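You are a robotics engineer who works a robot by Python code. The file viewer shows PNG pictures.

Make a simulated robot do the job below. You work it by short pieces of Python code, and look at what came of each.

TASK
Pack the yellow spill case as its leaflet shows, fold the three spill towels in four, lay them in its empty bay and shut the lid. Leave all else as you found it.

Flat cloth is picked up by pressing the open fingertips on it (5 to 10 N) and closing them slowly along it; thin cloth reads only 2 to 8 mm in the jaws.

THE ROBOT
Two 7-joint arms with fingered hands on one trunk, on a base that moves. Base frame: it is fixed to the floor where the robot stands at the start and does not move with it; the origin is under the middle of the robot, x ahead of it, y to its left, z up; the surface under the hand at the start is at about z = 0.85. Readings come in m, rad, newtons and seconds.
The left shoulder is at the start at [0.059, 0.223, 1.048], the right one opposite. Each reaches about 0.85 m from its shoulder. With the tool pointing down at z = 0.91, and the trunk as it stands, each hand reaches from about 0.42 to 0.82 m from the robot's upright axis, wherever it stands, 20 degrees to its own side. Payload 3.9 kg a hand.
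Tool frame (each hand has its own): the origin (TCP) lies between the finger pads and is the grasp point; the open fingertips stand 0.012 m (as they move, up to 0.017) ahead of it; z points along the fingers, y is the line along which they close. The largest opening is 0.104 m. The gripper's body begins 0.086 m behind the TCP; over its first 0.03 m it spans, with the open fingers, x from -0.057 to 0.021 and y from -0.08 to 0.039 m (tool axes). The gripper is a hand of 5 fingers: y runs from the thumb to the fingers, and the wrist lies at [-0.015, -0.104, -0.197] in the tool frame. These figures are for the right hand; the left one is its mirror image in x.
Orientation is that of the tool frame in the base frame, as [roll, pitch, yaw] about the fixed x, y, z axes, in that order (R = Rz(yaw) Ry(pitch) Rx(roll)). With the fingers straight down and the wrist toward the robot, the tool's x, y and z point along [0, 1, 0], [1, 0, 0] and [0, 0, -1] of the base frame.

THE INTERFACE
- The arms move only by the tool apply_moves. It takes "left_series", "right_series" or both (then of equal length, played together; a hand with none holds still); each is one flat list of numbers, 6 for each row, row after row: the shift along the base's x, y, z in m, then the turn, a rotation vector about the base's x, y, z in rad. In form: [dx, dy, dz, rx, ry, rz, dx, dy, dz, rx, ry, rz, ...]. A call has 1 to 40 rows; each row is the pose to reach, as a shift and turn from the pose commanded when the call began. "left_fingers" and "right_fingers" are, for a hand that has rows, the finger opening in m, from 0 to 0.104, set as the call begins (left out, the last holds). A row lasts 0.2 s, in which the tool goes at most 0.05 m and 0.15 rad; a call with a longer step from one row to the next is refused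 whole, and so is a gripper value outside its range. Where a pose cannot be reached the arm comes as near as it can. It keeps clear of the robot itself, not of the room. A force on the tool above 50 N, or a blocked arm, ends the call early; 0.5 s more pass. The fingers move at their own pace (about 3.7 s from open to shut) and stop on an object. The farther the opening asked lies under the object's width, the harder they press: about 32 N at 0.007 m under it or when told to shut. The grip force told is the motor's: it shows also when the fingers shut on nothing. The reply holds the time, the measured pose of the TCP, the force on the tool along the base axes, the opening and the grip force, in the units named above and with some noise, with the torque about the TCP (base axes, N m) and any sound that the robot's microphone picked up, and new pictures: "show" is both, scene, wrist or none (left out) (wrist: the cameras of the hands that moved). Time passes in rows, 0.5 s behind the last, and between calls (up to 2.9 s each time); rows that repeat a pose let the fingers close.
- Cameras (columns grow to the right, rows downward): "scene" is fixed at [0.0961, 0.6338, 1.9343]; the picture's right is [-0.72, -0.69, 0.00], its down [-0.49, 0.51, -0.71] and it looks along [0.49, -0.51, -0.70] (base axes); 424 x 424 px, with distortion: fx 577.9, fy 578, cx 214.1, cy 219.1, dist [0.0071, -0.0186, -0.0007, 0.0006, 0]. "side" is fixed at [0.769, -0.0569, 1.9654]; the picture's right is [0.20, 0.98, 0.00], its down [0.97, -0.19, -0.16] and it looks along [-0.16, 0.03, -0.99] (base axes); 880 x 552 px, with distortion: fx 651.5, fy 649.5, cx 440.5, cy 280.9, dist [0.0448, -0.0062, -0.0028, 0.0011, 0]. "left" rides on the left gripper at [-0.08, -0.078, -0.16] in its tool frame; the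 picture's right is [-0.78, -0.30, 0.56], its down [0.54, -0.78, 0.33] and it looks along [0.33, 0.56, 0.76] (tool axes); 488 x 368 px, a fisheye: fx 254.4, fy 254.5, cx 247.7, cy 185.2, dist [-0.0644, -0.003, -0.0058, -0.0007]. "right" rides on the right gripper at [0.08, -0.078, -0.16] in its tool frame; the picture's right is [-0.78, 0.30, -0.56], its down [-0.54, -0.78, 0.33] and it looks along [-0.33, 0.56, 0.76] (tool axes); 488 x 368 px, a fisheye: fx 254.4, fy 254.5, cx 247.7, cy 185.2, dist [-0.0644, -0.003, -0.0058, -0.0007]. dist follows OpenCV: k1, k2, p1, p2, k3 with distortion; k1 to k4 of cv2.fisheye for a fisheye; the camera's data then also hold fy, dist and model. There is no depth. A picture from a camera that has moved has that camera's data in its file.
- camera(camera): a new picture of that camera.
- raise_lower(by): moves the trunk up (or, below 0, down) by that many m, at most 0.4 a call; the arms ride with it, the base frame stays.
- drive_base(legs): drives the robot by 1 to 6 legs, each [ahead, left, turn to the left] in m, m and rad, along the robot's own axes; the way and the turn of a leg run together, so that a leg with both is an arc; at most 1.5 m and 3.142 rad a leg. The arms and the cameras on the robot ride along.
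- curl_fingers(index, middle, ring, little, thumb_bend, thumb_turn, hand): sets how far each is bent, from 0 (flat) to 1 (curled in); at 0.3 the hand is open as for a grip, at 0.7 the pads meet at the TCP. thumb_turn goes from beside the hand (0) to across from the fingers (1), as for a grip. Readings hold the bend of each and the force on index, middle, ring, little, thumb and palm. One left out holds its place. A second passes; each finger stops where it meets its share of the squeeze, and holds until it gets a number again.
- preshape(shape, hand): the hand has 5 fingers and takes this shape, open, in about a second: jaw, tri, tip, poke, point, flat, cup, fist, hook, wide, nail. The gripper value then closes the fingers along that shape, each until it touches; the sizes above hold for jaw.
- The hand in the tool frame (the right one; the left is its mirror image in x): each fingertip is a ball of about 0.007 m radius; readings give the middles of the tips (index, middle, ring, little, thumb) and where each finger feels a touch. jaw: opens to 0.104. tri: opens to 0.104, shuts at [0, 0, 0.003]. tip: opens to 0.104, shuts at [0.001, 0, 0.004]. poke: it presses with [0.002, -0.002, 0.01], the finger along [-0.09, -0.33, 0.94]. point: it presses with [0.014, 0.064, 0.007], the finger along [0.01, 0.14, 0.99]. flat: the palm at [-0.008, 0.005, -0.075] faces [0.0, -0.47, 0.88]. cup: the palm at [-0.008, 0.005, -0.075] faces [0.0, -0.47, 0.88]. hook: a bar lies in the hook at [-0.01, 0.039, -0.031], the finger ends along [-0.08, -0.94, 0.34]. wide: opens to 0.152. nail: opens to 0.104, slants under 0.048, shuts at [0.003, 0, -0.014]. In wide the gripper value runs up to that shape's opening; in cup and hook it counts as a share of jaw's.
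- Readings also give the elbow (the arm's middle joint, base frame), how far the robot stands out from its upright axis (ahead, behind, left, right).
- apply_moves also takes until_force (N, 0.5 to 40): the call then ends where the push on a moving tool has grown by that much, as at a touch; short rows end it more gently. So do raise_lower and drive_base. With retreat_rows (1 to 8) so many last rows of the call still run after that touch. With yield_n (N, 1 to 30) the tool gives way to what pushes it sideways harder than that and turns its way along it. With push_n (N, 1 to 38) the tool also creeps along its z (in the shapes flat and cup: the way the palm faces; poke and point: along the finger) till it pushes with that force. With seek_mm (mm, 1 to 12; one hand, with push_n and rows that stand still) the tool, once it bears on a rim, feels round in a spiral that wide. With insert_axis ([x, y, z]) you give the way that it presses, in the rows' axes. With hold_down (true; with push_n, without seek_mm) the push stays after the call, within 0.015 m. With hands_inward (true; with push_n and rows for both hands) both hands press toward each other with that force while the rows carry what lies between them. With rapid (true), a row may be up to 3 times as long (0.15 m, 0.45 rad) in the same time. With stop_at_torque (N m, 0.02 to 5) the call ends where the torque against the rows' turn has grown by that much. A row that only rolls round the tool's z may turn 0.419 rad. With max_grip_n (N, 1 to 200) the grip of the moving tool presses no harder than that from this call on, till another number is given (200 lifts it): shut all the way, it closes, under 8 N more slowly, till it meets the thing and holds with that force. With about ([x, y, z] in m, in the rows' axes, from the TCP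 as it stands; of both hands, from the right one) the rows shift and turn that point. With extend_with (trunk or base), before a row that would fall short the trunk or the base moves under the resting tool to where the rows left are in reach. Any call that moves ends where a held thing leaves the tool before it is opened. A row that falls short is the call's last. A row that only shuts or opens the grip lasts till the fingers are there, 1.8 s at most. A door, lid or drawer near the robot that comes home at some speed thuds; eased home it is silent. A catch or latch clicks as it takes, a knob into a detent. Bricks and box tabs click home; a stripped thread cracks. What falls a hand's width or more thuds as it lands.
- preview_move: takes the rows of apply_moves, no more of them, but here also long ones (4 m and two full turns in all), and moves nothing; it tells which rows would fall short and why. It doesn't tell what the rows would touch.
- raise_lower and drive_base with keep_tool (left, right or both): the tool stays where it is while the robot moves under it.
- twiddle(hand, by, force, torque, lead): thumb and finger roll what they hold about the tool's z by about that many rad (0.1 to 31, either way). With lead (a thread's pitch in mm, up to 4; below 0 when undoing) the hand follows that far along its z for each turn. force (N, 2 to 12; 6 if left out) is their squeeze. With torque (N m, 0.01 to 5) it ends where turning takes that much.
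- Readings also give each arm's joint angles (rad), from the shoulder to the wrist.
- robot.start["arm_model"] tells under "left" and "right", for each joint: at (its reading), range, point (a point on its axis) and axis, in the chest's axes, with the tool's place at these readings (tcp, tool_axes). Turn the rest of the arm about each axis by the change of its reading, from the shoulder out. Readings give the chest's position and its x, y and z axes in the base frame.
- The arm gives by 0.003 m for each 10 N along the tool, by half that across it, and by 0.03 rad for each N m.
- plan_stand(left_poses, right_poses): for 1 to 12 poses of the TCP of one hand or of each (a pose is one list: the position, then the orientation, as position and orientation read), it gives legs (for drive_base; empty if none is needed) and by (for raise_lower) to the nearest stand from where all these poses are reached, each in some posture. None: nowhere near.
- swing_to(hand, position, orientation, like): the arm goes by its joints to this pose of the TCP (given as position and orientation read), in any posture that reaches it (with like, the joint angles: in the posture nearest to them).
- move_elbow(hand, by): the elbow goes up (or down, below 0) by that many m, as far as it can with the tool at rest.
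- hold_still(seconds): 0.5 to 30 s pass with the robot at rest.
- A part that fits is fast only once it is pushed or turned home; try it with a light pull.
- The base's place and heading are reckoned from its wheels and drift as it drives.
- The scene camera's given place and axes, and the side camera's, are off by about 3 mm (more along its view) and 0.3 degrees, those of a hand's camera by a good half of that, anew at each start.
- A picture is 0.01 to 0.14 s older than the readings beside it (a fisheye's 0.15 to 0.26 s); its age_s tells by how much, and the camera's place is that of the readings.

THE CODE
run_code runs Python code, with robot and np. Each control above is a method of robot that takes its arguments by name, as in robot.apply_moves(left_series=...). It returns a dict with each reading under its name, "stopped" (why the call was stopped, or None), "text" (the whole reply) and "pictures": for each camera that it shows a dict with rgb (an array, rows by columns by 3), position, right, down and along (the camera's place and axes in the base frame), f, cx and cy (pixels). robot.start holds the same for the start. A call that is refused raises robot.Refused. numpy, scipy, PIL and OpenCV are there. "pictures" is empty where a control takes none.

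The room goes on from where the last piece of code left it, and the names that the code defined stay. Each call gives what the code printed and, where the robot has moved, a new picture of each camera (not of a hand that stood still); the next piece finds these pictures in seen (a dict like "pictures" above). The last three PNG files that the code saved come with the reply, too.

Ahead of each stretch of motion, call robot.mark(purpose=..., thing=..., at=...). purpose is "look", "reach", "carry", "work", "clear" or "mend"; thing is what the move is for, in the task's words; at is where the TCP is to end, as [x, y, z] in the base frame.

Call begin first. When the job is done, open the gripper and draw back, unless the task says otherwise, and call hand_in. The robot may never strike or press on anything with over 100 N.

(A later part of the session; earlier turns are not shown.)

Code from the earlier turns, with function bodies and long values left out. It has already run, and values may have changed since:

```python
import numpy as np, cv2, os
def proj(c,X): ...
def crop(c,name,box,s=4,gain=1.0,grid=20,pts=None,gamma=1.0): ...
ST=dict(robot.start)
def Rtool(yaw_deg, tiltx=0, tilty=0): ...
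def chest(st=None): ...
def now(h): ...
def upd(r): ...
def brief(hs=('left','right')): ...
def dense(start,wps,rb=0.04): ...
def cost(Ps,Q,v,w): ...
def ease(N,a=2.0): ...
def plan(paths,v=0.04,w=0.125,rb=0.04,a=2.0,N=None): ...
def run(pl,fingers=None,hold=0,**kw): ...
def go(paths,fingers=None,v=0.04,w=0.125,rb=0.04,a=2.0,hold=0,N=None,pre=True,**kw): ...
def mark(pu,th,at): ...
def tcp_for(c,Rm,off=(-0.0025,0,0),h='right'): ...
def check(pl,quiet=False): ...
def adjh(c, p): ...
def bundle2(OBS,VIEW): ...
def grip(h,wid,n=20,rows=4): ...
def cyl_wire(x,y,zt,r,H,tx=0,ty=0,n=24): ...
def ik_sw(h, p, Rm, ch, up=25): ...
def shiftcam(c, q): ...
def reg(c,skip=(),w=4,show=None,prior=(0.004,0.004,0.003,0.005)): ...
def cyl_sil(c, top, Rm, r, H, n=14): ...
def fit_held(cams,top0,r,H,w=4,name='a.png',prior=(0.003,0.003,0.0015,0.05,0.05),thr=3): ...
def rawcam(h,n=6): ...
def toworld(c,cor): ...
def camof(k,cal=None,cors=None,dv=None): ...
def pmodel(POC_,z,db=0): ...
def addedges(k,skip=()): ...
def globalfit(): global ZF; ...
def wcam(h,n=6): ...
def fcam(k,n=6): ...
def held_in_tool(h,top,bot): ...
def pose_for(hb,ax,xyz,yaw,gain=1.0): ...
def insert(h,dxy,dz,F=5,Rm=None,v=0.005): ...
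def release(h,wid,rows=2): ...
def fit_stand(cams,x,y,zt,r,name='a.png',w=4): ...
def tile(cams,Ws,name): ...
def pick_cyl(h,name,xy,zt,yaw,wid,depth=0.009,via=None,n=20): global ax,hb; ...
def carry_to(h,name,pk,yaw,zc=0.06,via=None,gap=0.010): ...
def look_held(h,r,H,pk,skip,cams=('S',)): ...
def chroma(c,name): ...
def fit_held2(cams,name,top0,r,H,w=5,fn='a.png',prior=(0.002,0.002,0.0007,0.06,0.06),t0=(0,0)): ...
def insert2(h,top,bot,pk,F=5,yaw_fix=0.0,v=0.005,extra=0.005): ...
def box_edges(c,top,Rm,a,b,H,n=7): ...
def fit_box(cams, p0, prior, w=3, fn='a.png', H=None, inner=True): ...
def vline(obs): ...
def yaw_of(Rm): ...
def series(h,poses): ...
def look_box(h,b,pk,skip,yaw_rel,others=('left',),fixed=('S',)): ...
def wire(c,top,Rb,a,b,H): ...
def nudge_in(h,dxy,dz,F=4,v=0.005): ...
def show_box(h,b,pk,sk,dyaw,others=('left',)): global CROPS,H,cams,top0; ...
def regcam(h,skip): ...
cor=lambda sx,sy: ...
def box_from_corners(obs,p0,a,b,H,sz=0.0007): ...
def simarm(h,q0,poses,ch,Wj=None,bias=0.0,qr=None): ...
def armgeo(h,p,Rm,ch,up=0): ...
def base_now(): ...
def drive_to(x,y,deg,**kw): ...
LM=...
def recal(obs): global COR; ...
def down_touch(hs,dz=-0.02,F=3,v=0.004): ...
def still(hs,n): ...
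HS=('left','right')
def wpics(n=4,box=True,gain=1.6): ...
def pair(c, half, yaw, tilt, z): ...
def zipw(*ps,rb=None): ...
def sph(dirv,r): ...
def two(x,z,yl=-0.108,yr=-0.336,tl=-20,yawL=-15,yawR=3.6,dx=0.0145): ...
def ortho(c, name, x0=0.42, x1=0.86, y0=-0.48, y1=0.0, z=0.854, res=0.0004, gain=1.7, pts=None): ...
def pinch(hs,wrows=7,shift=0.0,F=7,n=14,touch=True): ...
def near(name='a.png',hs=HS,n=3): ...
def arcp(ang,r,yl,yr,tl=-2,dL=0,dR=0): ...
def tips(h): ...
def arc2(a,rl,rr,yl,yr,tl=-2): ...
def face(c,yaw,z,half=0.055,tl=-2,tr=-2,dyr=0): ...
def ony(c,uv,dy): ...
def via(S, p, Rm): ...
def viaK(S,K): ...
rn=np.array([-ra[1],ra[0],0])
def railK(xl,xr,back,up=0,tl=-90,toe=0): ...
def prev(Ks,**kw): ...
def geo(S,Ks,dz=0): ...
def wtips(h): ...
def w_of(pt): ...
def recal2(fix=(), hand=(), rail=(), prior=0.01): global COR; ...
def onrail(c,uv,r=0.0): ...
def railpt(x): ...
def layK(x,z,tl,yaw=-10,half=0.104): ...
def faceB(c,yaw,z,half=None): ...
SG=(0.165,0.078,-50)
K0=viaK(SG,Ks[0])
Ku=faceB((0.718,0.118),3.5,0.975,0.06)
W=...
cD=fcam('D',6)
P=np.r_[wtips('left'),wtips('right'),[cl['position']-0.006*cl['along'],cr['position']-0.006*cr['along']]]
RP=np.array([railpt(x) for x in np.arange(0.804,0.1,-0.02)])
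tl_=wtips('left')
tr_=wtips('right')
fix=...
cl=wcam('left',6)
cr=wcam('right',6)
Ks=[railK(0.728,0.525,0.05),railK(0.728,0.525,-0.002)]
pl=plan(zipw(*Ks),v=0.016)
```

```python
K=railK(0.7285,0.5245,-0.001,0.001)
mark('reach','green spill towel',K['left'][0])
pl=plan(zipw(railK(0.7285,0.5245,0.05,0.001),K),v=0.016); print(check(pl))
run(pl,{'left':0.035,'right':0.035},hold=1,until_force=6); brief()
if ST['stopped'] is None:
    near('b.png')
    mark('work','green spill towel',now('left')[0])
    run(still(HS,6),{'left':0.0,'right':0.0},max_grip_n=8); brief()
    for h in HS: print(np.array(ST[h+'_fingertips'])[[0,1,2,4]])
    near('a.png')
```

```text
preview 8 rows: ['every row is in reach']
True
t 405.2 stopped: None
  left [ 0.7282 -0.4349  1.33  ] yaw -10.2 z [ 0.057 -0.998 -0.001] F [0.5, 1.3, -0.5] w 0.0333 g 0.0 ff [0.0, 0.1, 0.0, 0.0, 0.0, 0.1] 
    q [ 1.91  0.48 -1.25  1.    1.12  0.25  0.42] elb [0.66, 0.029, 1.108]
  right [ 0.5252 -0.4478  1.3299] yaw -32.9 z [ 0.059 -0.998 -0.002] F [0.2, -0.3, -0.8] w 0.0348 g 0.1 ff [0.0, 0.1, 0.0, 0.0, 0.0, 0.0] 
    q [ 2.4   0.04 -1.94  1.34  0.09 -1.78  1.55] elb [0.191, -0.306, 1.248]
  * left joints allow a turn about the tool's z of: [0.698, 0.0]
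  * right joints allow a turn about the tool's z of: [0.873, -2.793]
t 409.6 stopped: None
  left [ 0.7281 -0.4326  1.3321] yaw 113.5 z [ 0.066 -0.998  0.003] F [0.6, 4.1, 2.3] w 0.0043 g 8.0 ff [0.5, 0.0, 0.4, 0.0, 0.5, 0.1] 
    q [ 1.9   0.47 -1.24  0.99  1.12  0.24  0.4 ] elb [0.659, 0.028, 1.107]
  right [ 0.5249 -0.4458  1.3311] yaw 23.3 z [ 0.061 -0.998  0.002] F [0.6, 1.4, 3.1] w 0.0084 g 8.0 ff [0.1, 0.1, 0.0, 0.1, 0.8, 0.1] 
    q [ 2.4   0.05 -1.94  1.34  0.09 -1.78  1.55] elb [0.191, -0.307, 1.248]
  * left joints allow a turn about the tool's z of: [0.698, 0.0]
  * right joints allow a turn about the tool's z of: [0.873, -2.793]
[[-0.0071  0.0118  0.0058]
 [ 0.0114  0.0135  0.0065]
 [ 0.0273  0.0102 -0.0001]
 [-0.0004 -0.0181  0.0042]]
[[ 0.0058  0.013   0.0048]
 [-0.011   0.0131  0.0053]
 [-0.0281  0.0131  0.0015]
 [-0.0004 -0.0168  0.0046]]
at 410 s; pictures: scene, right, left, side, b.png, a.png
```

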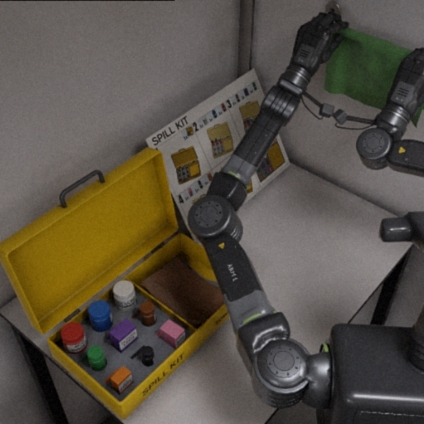

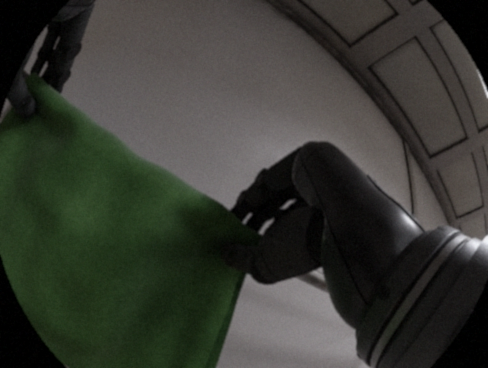

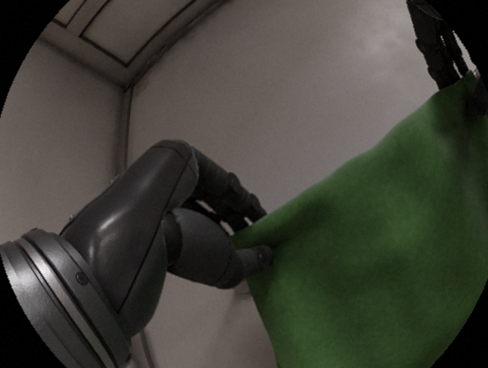

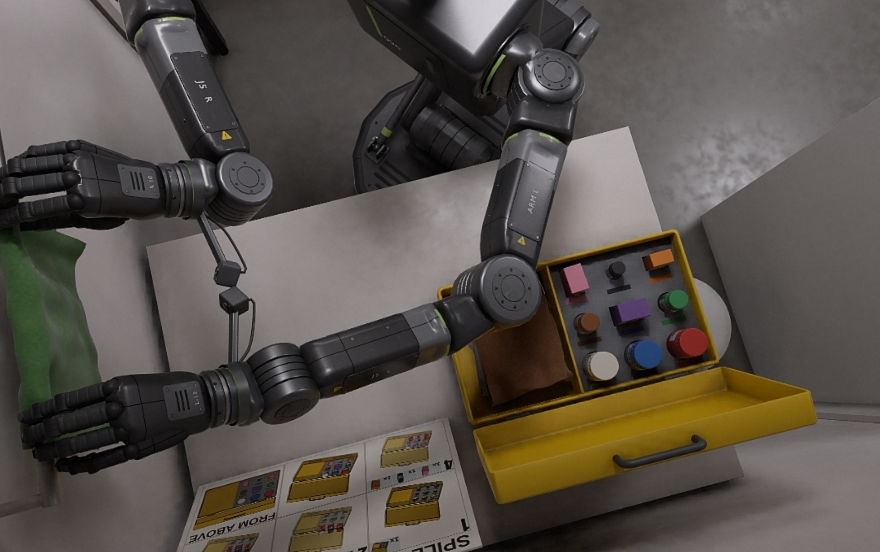

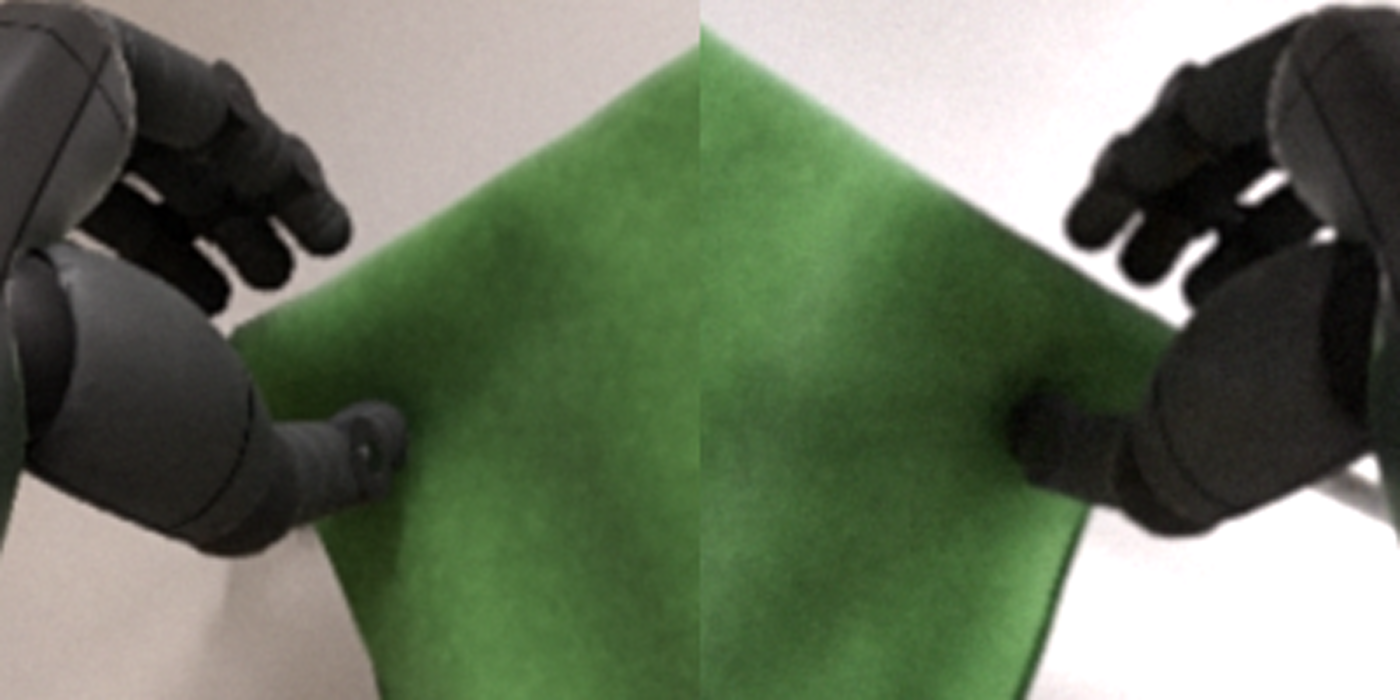

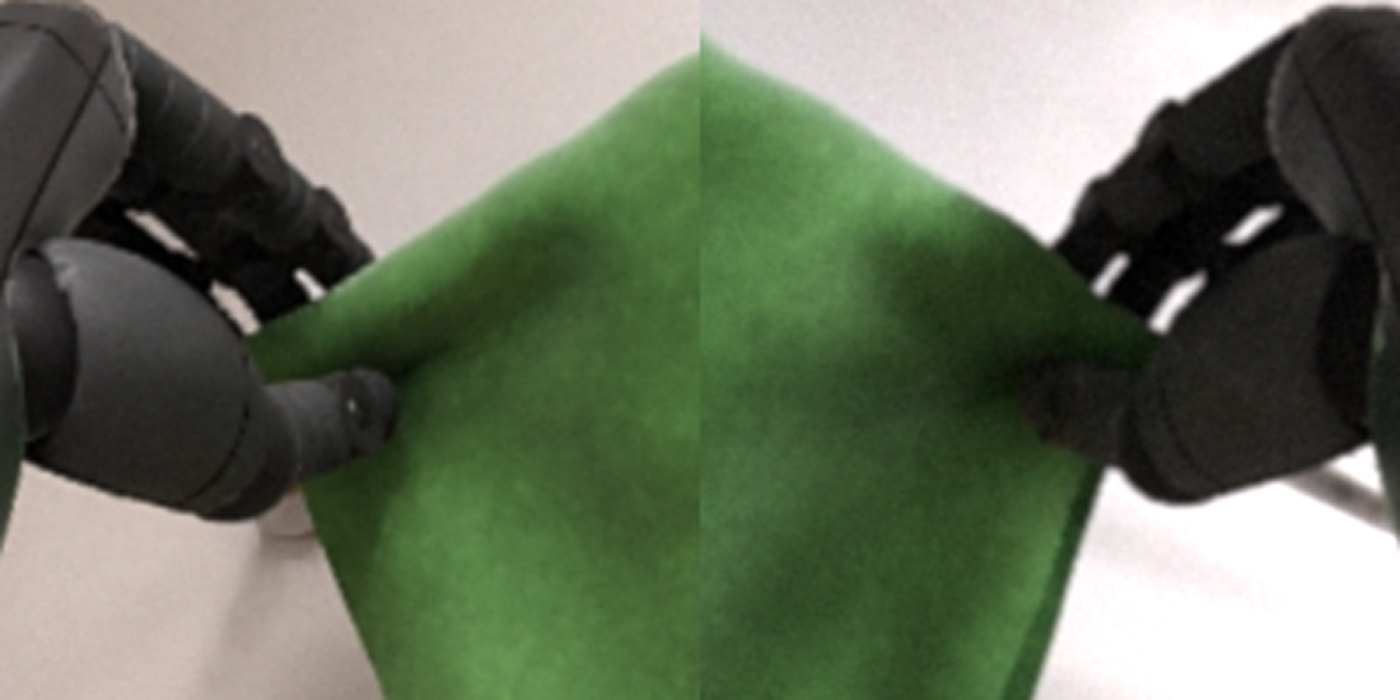

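```python
pl={}
for h in HS:
    p,Rm=now(h); pl[h]=[(p+rn*0.0012*(i+1),Rm) for i in range(14)]
run(pl,hold=1,max_grip_n=10); brief()
for h in HS: print(np.array(ST[h+'_fingertips'])[[0,1,2,4]])
near('c.png')
gap=[np.array(ST[h+'_fingertips'])[0,1]-np.array(ST[h+'_fingertips'])[4,1] for h in HS]
if max(gap)<0.02:
    K=railK(0.728,0.525,0.05,0.02,-85)
    mark('carry','green spill towel',K['left'][0])
    go(zipw(K),v=0.008,max_grip_n=14); brief()
    cl=wcam('left',4); cr=wcam('right',4)
    crop(cl,'a.png',(130,40,488,368),2.6,2.0,0)
    crop(cr,'b.png',(0,40,358,368),2.6,2.0,0)
```

```text
t 412.8 stopped: None
  left [ 0.7275 -0.4186  1.3299] yaw -125.9 z [ 0.066 -0.998 -0.001] F [0.6, 1.5, 0.2] w 0.0 g 10.4 ff [0.0, 0.0, 0.0, 0.0, 0.2, 0.0] 
    q [ 1.86  0.52 -1.18  1.08  1.13  0.2   0.35] elb [0.668, 0.041, 1.097]
  right [ 0.5235 -0.4315  1.3302] yaw -2.4 z [ 0.059 -0.998 -0.   ] F [0.0, 0.4, 0.7] w 0.0038 g 9.9 ff [0.0, 0.0, 0.0, 0.0, 0.1, 0.0] 
    q [ 2.42  0.03 -1.94  1.37  0.11 -1.82  1.55] elb [0.192, -0.3, 1.254]
  * left joints allow a turn about the tool's z of: [0.873, 0.0]
  * right joints allow a turn about the tool's z of: [0.698, -2.793]
[[-0.0077  0.0055  0.0057]
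 [ 0.0109  0.0067  0.0038]
 [ 0.0267  0.0093 -0.0006]
 [-0.0006 -0.0095  0.0036]]
[[ 0.0046  0.0066  0.0034]
 [-0.0101  0.0081  0.0036]
 [-0.0285  0.0068  0.0005]
 [-0.0002 -0.0068  0.0019]]
t 416.1 stopped: None
  left [ 0.7255 -0.3845  1.3485] yaw -85.3 z [ 0.059 -0.995 -0.085] F [0.6, 1.0, -0.6] w 0.0 g 13.7 ff [0.0, 0.0, 0.0, 0.0, 0.1, 0.1] 
    q [ 1.97  0.64 -1.25  1.2   1.15  0.08  0.46] elb [0.677, 0.08, 1.121]
  right [ 0.522  -0.3966  1.3482] yaw -88.5 z [ 0.06  -0.995 -0.085] F [0.1, -0.5, -0.9] w 0.0014 g 14.0 ff [0.1, 0.0, 0.0, 0.1, 0.0, 0.0] 
    q [ 2.46 -0.01 -1.84  1.35  0.2  -1.86  1.46] elb [0.196, -0.283, 1.266]
  * left joints allow a turn about the tool's z of: [0.0, 0.0]
  * right joints allow a turn about the tool's z of: [0.524, -2.618]
at 418 s; pictures: scene, right, left, side, c.png, a.png, b.png
```

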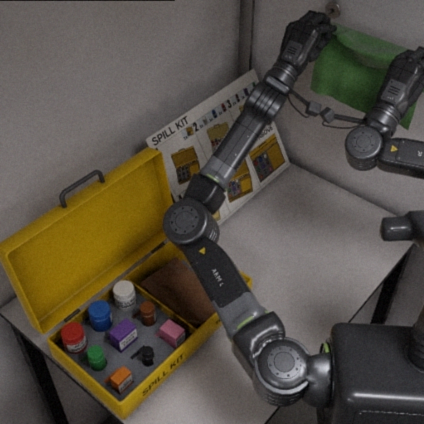

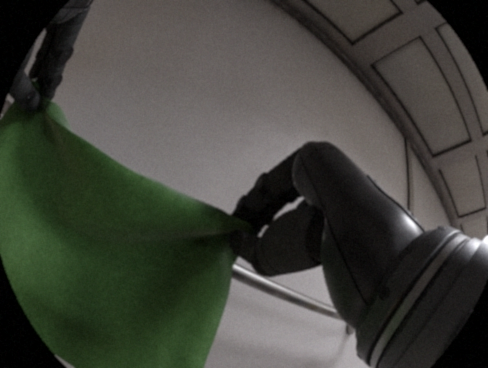

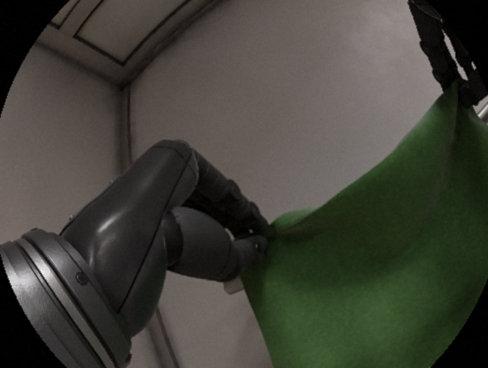

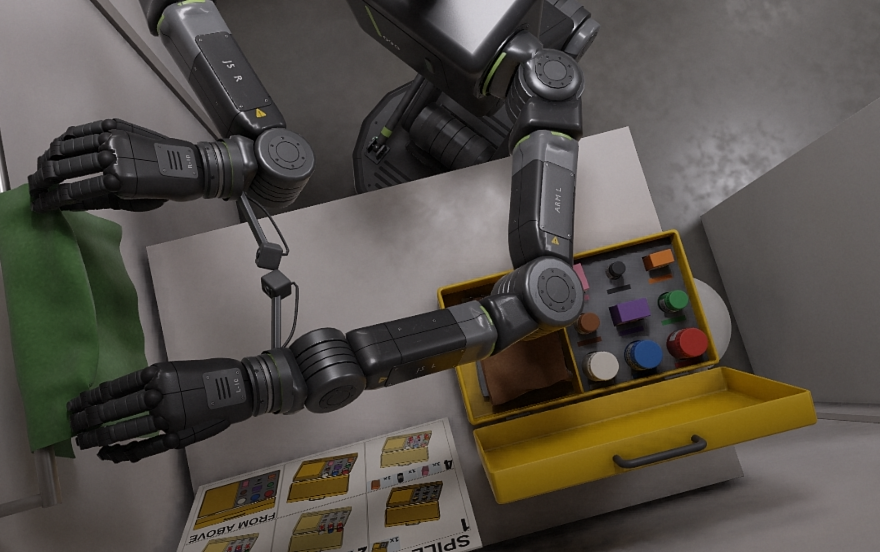

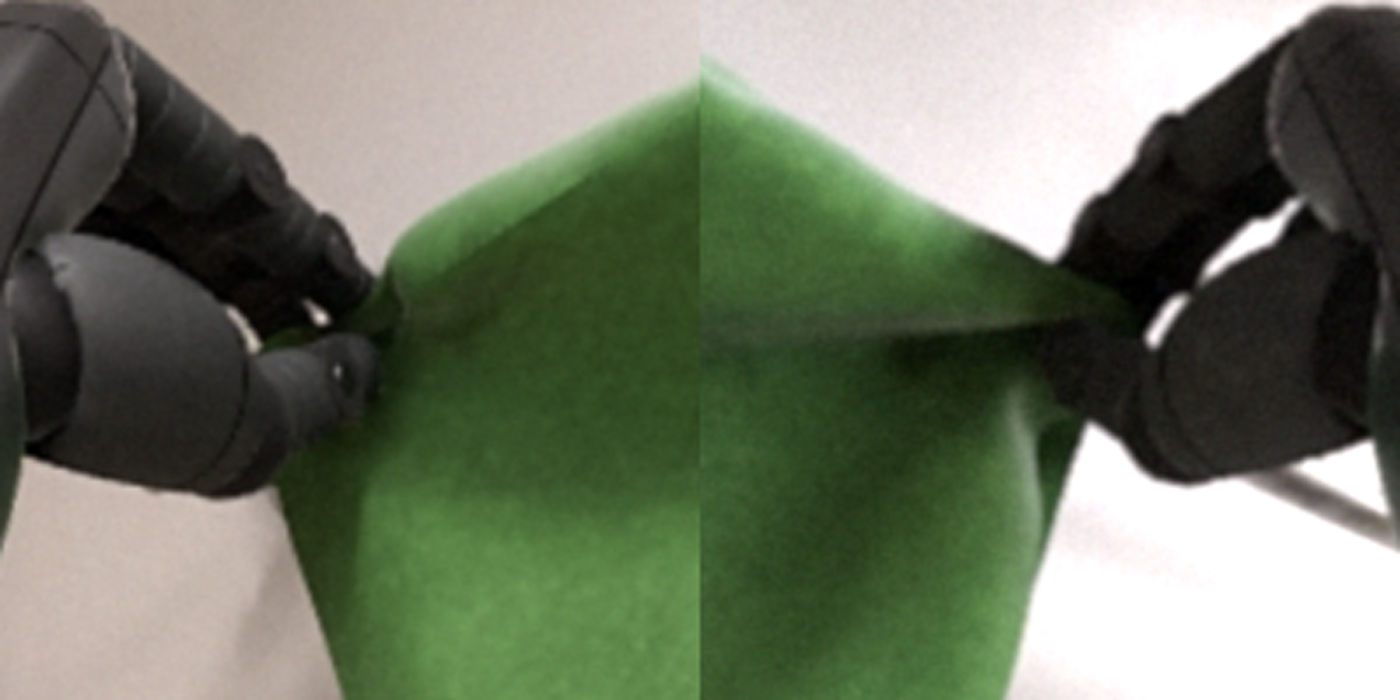

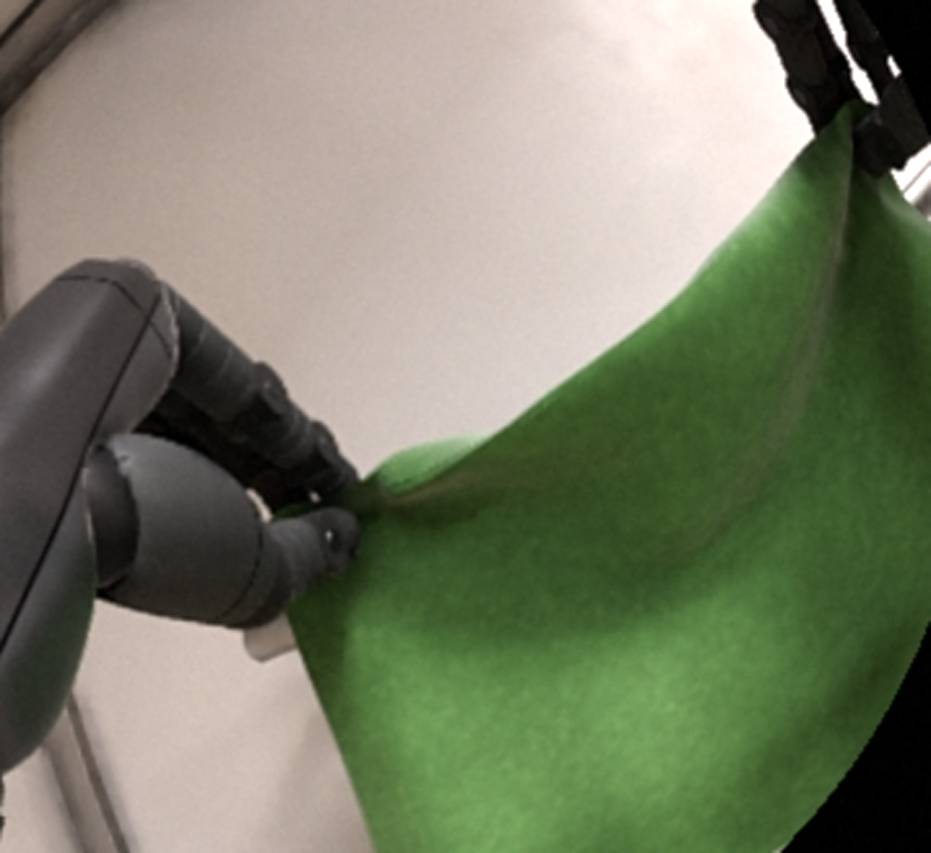

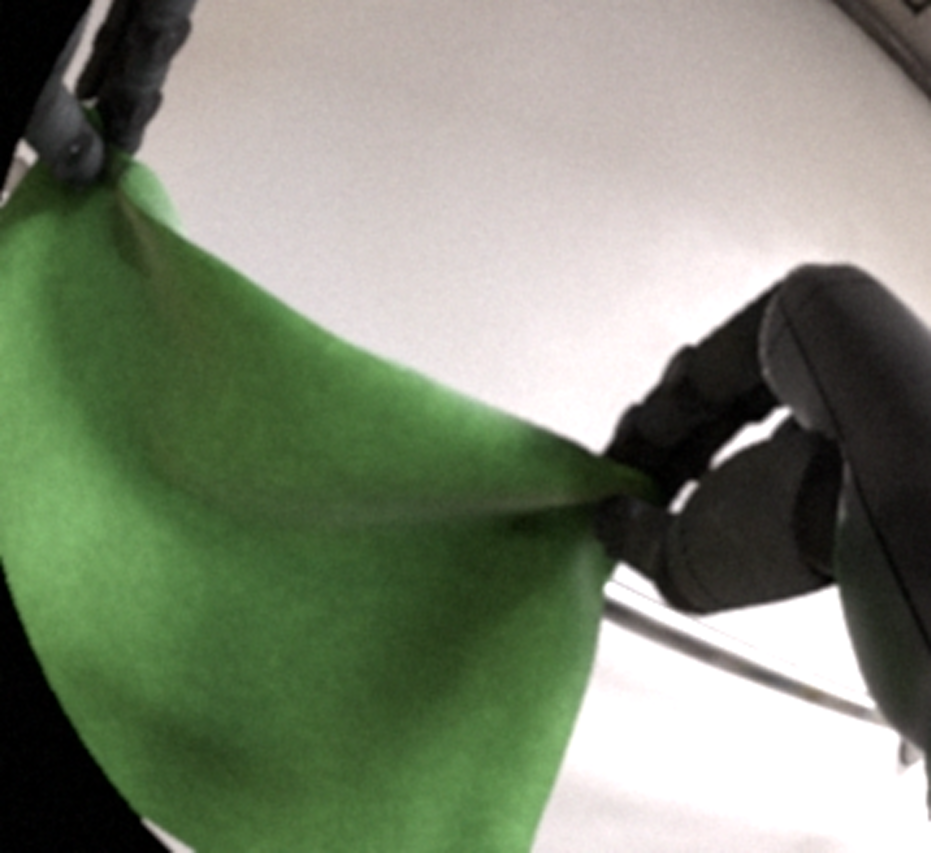

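```python
Ks=[railK(0.728,0.524,0.12,0.04,-76),pair((0.60,-0.262),0.103,-80,-62,1.355),pair((0.53,-0.275),0.105,-65,-42,1.28),pair((0.465,-0.292),0.107,-49,-25,1.19)]
SN=(*base_now()[:2],np.degrees(base_now()[2])); geo(SN,Ks)
pl=plan(zipw(*Ks),v=0.022,w=0.1); ok=check(pl)
if ok:
    mark('carry','green spill towel',Ks[-1]['left'][0])
    run(pl); brief()
    cl=wcam('left',4); cr=wcam('right',4)
    crop(cl,'a.png',(130,40,488,368),2.6,2.0,0)
    crop(cr,'b.png',(0,40,358,368),2.6,2.0,0)
```

```text
l d=0.516 E=[0.67 0.17 1.19] bend=7 | r d=0.530 E=[ 0.27 -0.28  1.19] bend=108 |
 l d=0.475 E=[0.65 0.24 1.21] bend=20 | r d=0.519 E=[ 0.27 -0.26  1.21] bend=118 |
 l d=0.412 E=[0.65 0.21 1.22] bend=60 | r d=0.433 E=[ 0.18 -0.35  1.22] bend=121 |
 l d=0.380 E=[0.65 0.1  1.2 ] bend=102 | r d=0.378 E=[ 0.03 -0.4   1.2 ] bend=97 |
preview 19 rows: ['left hand would fall short: row 8, 9, 10, 11, 12, 13, 14, 15, 16, 17, 18, 19 (row 8: joint 1 at its end (1 is at the shoulder); short by 0.02 m and 0.087 rad; the last pose is in reach with the trunk moved by -0.1 m; with extend_with the robot looks for a place from which the rows are in reach)']
at 418 s; pictures: scene, side
```

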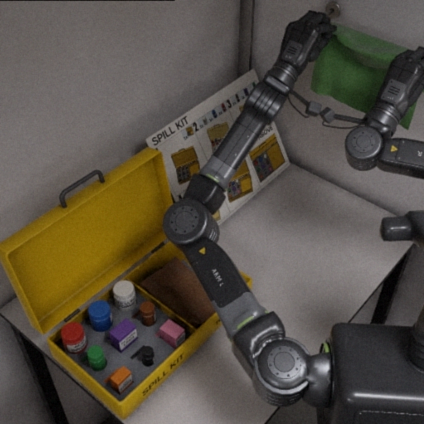

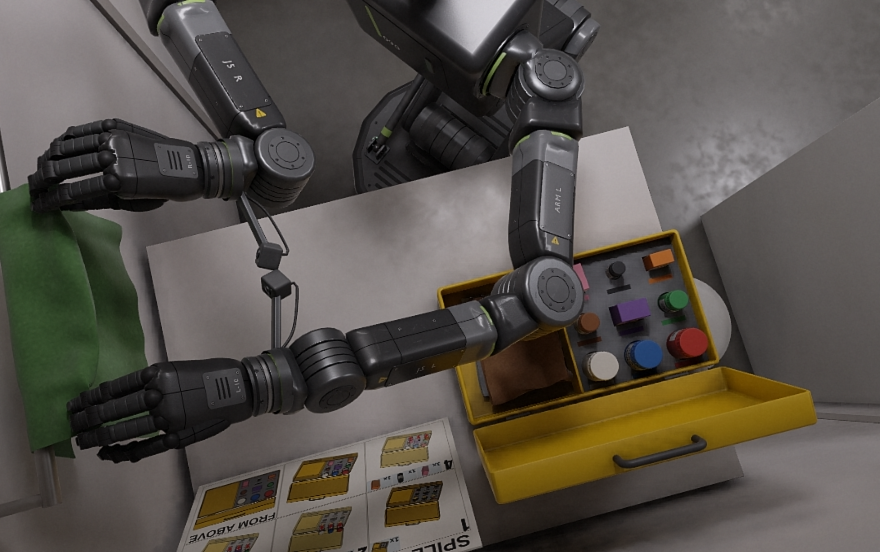

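```python
def tryK(Ks,**kw):
    pl=plan(zipw(*Ks),**({'v':0.022,'w':0.1}|kw))
    r=robot.preview_move(**{h+'_series':series(h,p) for h,p in pl.items()})
    print(len(pl['left']),[ln[:170] for ln in r['text'].split('\n') if 'fingertips at' not in ln]); return pl
E2=pair((0.53,-0.275),0.105,-65,-42,1.28); E3=pair((0.465,-0.292),0.107,-49,-25,1.19)
V={'a':[railK(0.728,0.524,0.10,0.02,-68),pair((0.60,-0.275),0.103,-80,-52,1.32),E2,E3],
   'b':[pair((0.60,-0.335),0.1025,-80,-80,1.36),pair((0.555,-0.285),0.103,-70,-62,1.34),pair((0.51,-0.275),0.105,-60,-42,1.27),E3],
   'c':[railK(0.728,0.524,0.12,0.02,-88),pair((0.61,-0.255),0.103,-84,-70,1.33),E2,E3],
   'd':[pair((0.58,-0.35),0.1025,-86,-82,1.355),pair((0.52,-0.29),0.103,-84,-65,1.34),pair((0.49,-0.28),0.105,-68,-42,1.27),E3],
   'e':[pair((0.61,-0.35),0.1025,-88,-66,1.34),pair((0.57,-0.29),0.103,-84,-50,1.31),pair((0.51,-0.275),0.105,-66,-36,1.25),E3],
   'f':[pair((0.615,-0.34),0.1025,-74,-80,1.355),pair((0.58,-0.275),0.103,-62,-62,1.33),pair((0.52,-0.275),0.105,-55,-42,1.27),E3]}
PLS={}
for k,Ks in V.items(): print(k,end=' '); PLS[k]=tryK(Ks)
```

```text
a 18 ['left hand would fall short: row 8, 9, 10, 11, 12, 13, 14, 15, 16, 17, 18 (row 8: joint 1, 7 at its end (1 is at the shoulder); short by 0.016 m and 0.052 rad; the last po']
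b 18 ['every row is in reach']
c 20 ['every row is in reach']
d 18 ['every row is in reach']
e 18 ['left hand would fall short: row 9, 10, 11, 12, 13, 14, 15, 16, 17, 18 (row 9: joint 1, 7 at its end (1 is at the shoulder); short by 0.015 m and 0.052 rad; the last pose ']
f 19 ['every row is in reach']
at 418 s; pictures: scene, side
```

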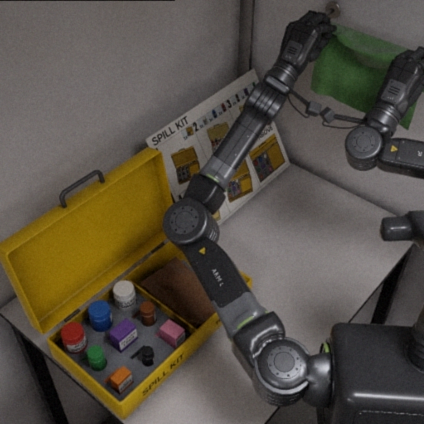

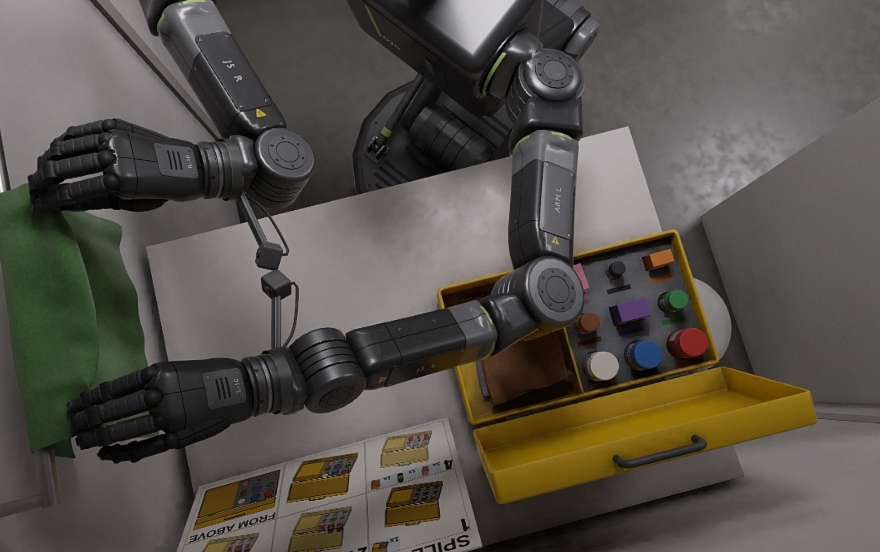

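```python
mark('carry','green spill towel',E3['left'][0])
pl=PLS['b']; k=7
run({h:pl[h][:k] for h in HS}); brief()
rest={h:pl[h][k:] for h in HS}
if ST['left_joint angles'][5]<-0.15 and check(rest):
    run(rest); brief()
cl=wcam('left',4); cr=wcam('right',4)
crop(cl,'a.png',(130,40,488,368),2.6,2.0,0)
crop(cr,'b.png',(0,40,358,368),2.6,2.0,0)
```

```text
t 419.7 stopped: None
  left [ 0.6675 -0.2722  1.3456] yaw -72.4 z [ 0.264 -0.889 -0.373] F [-0.2, 0.7, -0.9] w 0.0 g 14.3 ff [0.0, 0.0, 0.0, 0.0, 0.0, 0.0] 
    q [ 1.81  0.73 -0.7   1.76  0.79 -0.89  0.64] elb [0.691, 0.112, 1.086]
  right [ 0.464  -0.3277  1.3398] yaw -70.8 z [ 0.286 -0.853 -0.437] F [0.2, -0.2, -0.9] w 0.0012 g 14.6 ff [0.0, 0.0, 0.1, 0.0, 0.1, 0.1] 
    q [ 2.54  0.18 -1.48  1.69  0.56 -1.93  1.38] elb [0.134, -0.304, 1.287]
  * left joints allow a turn about the tool's z of: [2.967, -2.618]
  * right joints allow a turn about the tool's z of: [1.047, -2.967]
preview 11 rows: ['every row is in reach']
t 423.6 stopped: None
  left [ 0.546  -0.2218  1.1907] yaw -49.1 z [ 0.277 -0.317 -0.907] F [-0.3, 0.2, -0.3] w 0.0 g 13.7 ff [0.1, 0.1, 0.1, 0.1, 0.0, 0.0] 
    q [ 2.22  0.57 -1.12  1.98  1.13 -1.86  1.24] elb [0.654, 0.083, 1.1919]
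  right [ 0.3842 -0.3621  1.1894] yaw -48.9 z [ 0.278 -0.319 -0.906] F [-0.2, 0.0, -0.6] w 0.0009 g 14.0 ff [0.1, 0.0, 0.0, 0.1, 0.0, 0.0] 
    q [ 2.35  0.66 -1.29  1.99  1.23 -1.68  1.24] elb [0.014, -0.39, 1.212]
  * left joints allow a turn about the tool's z of: [3.491, -2.269]
  * right joints allow a turn about the tool's z of: [2.443, -3.491]
at 424 s; pictures: scene, right, left, side, a.png, b.png
```

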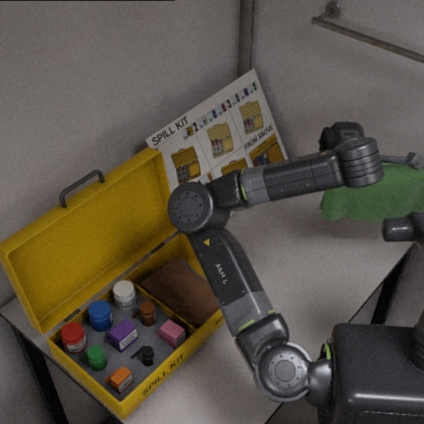

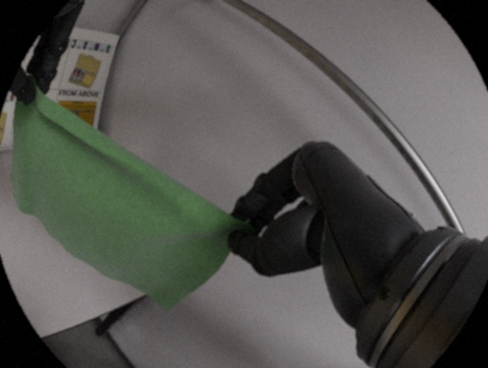

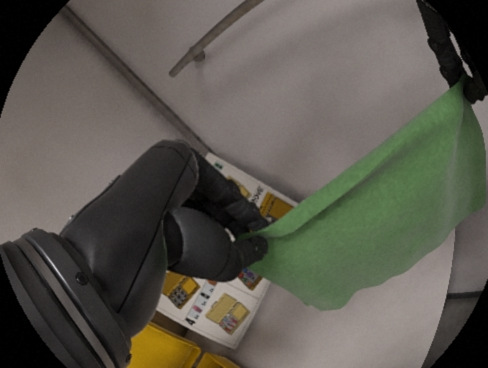

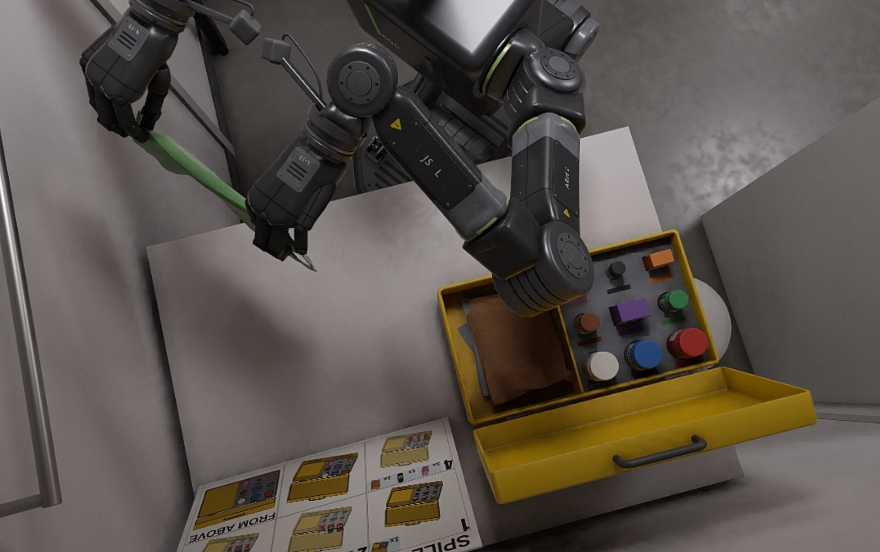

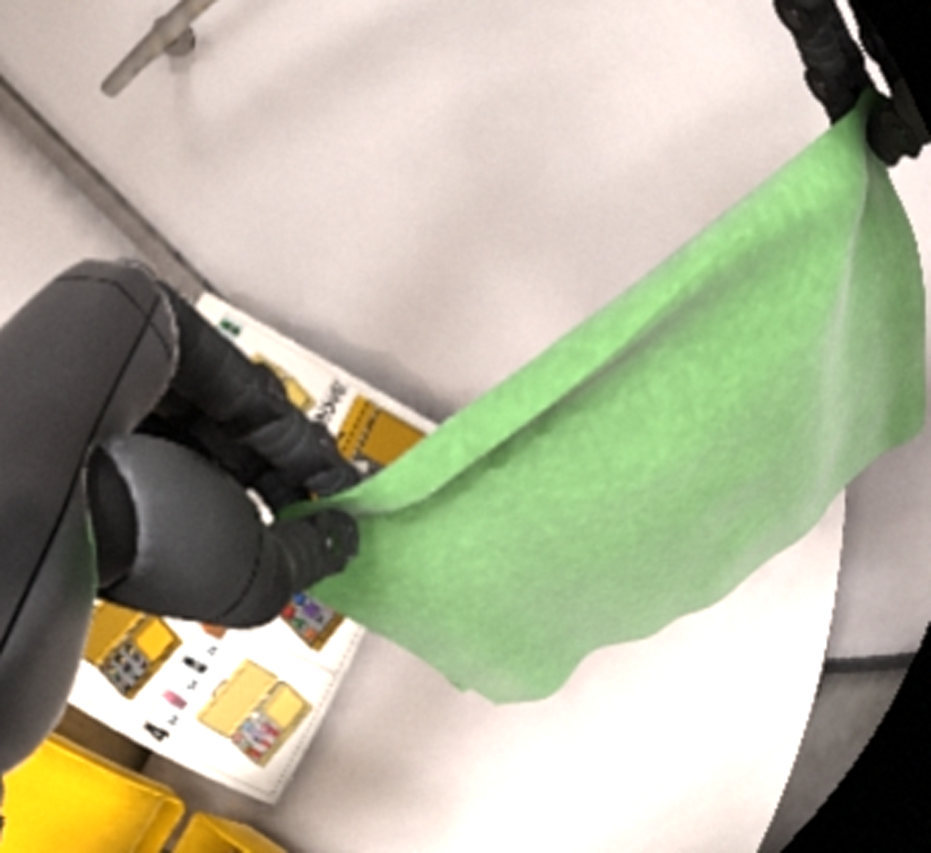

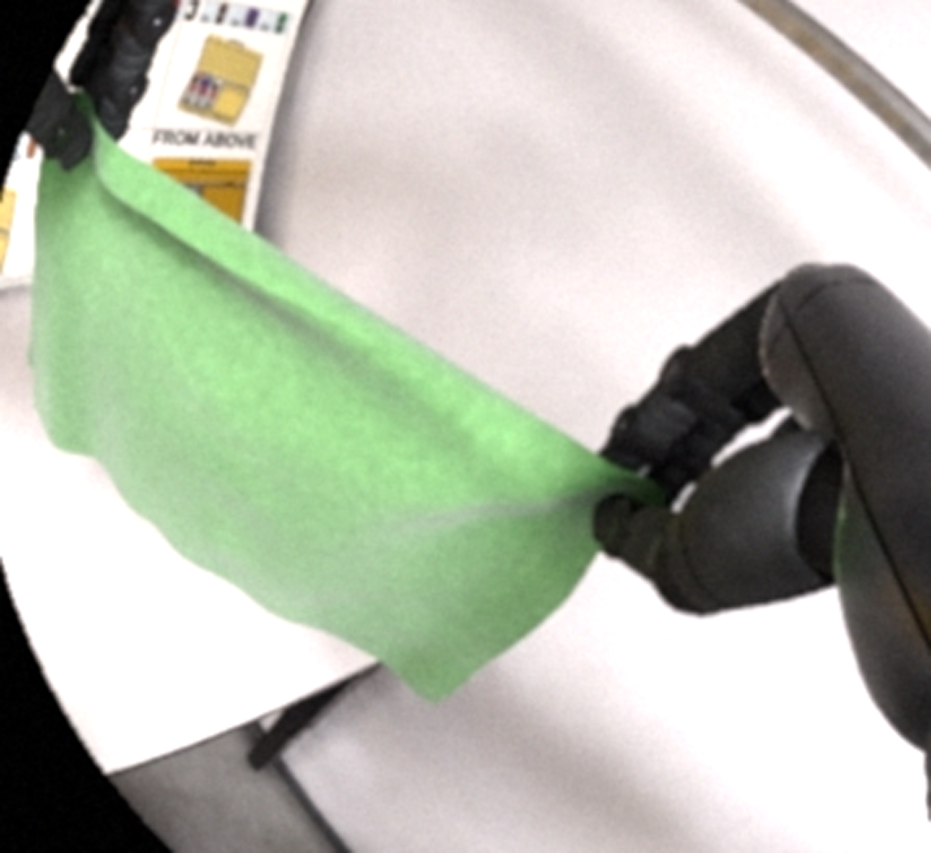

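```python
S2=(0.14,0.095,-24)
mark('carry','green spill towel',[0.615,-0.005,1.19])
drive_to(*S2); brief()
cl=wcam('left',6); cr=wcam('right',6); cD=fcam('D',6); cS=fcam('S',6)
L=np.array(list(LM.values())+[railpt(0.8042)])
crop(cl,'a.png',(0,0,488,368),2.6,1.8,20,pts=proj(cl,L))
crop(cr,'b.png',(0,0,488,368),2.6,1.8,20,pts=proj(cr,L))
ortho(cD,'c.png',0.56,0.90,-0.1,0.25,z=0.885,res=0.0004,gain=2.2)
```

```text
base [ 0.1358  0.0966 -0.4126] -23.638138999231877
t 426.2 stopped: None
  left [0.6169 0.0036 1.1909] yaw -22.4 z [ 0.39  -0.159 -0.907] F [-0.4, 0.1, -0.4] w 0.0 g 13.7 ff [0.1, 0.1, 0.1, 0.0, 0.0, 0.1] 
    q [ 2.22  0.57 -1.12  1.98  1.13 -1.86  1.24] elb [0.578, 0.325, 1.192]
  right [ 0.5354 -0.194   1.1897] yaw -22.1 z [ 0.393 -0.159 -0.906] F [0.1, -0.3, -0.4] w 0.0009 g 13.5 ff [0.0, 0.0, 0.1, 0.0, 0.1, 0.0] 
    q [ 2.35  0.66 -1.29  1.99  1.23 -1.68  1.24] elb [0.22, -0.385, 1.212]
at 427 s; pictures: scene, right, left, side, a.png, b.png, c.png
```

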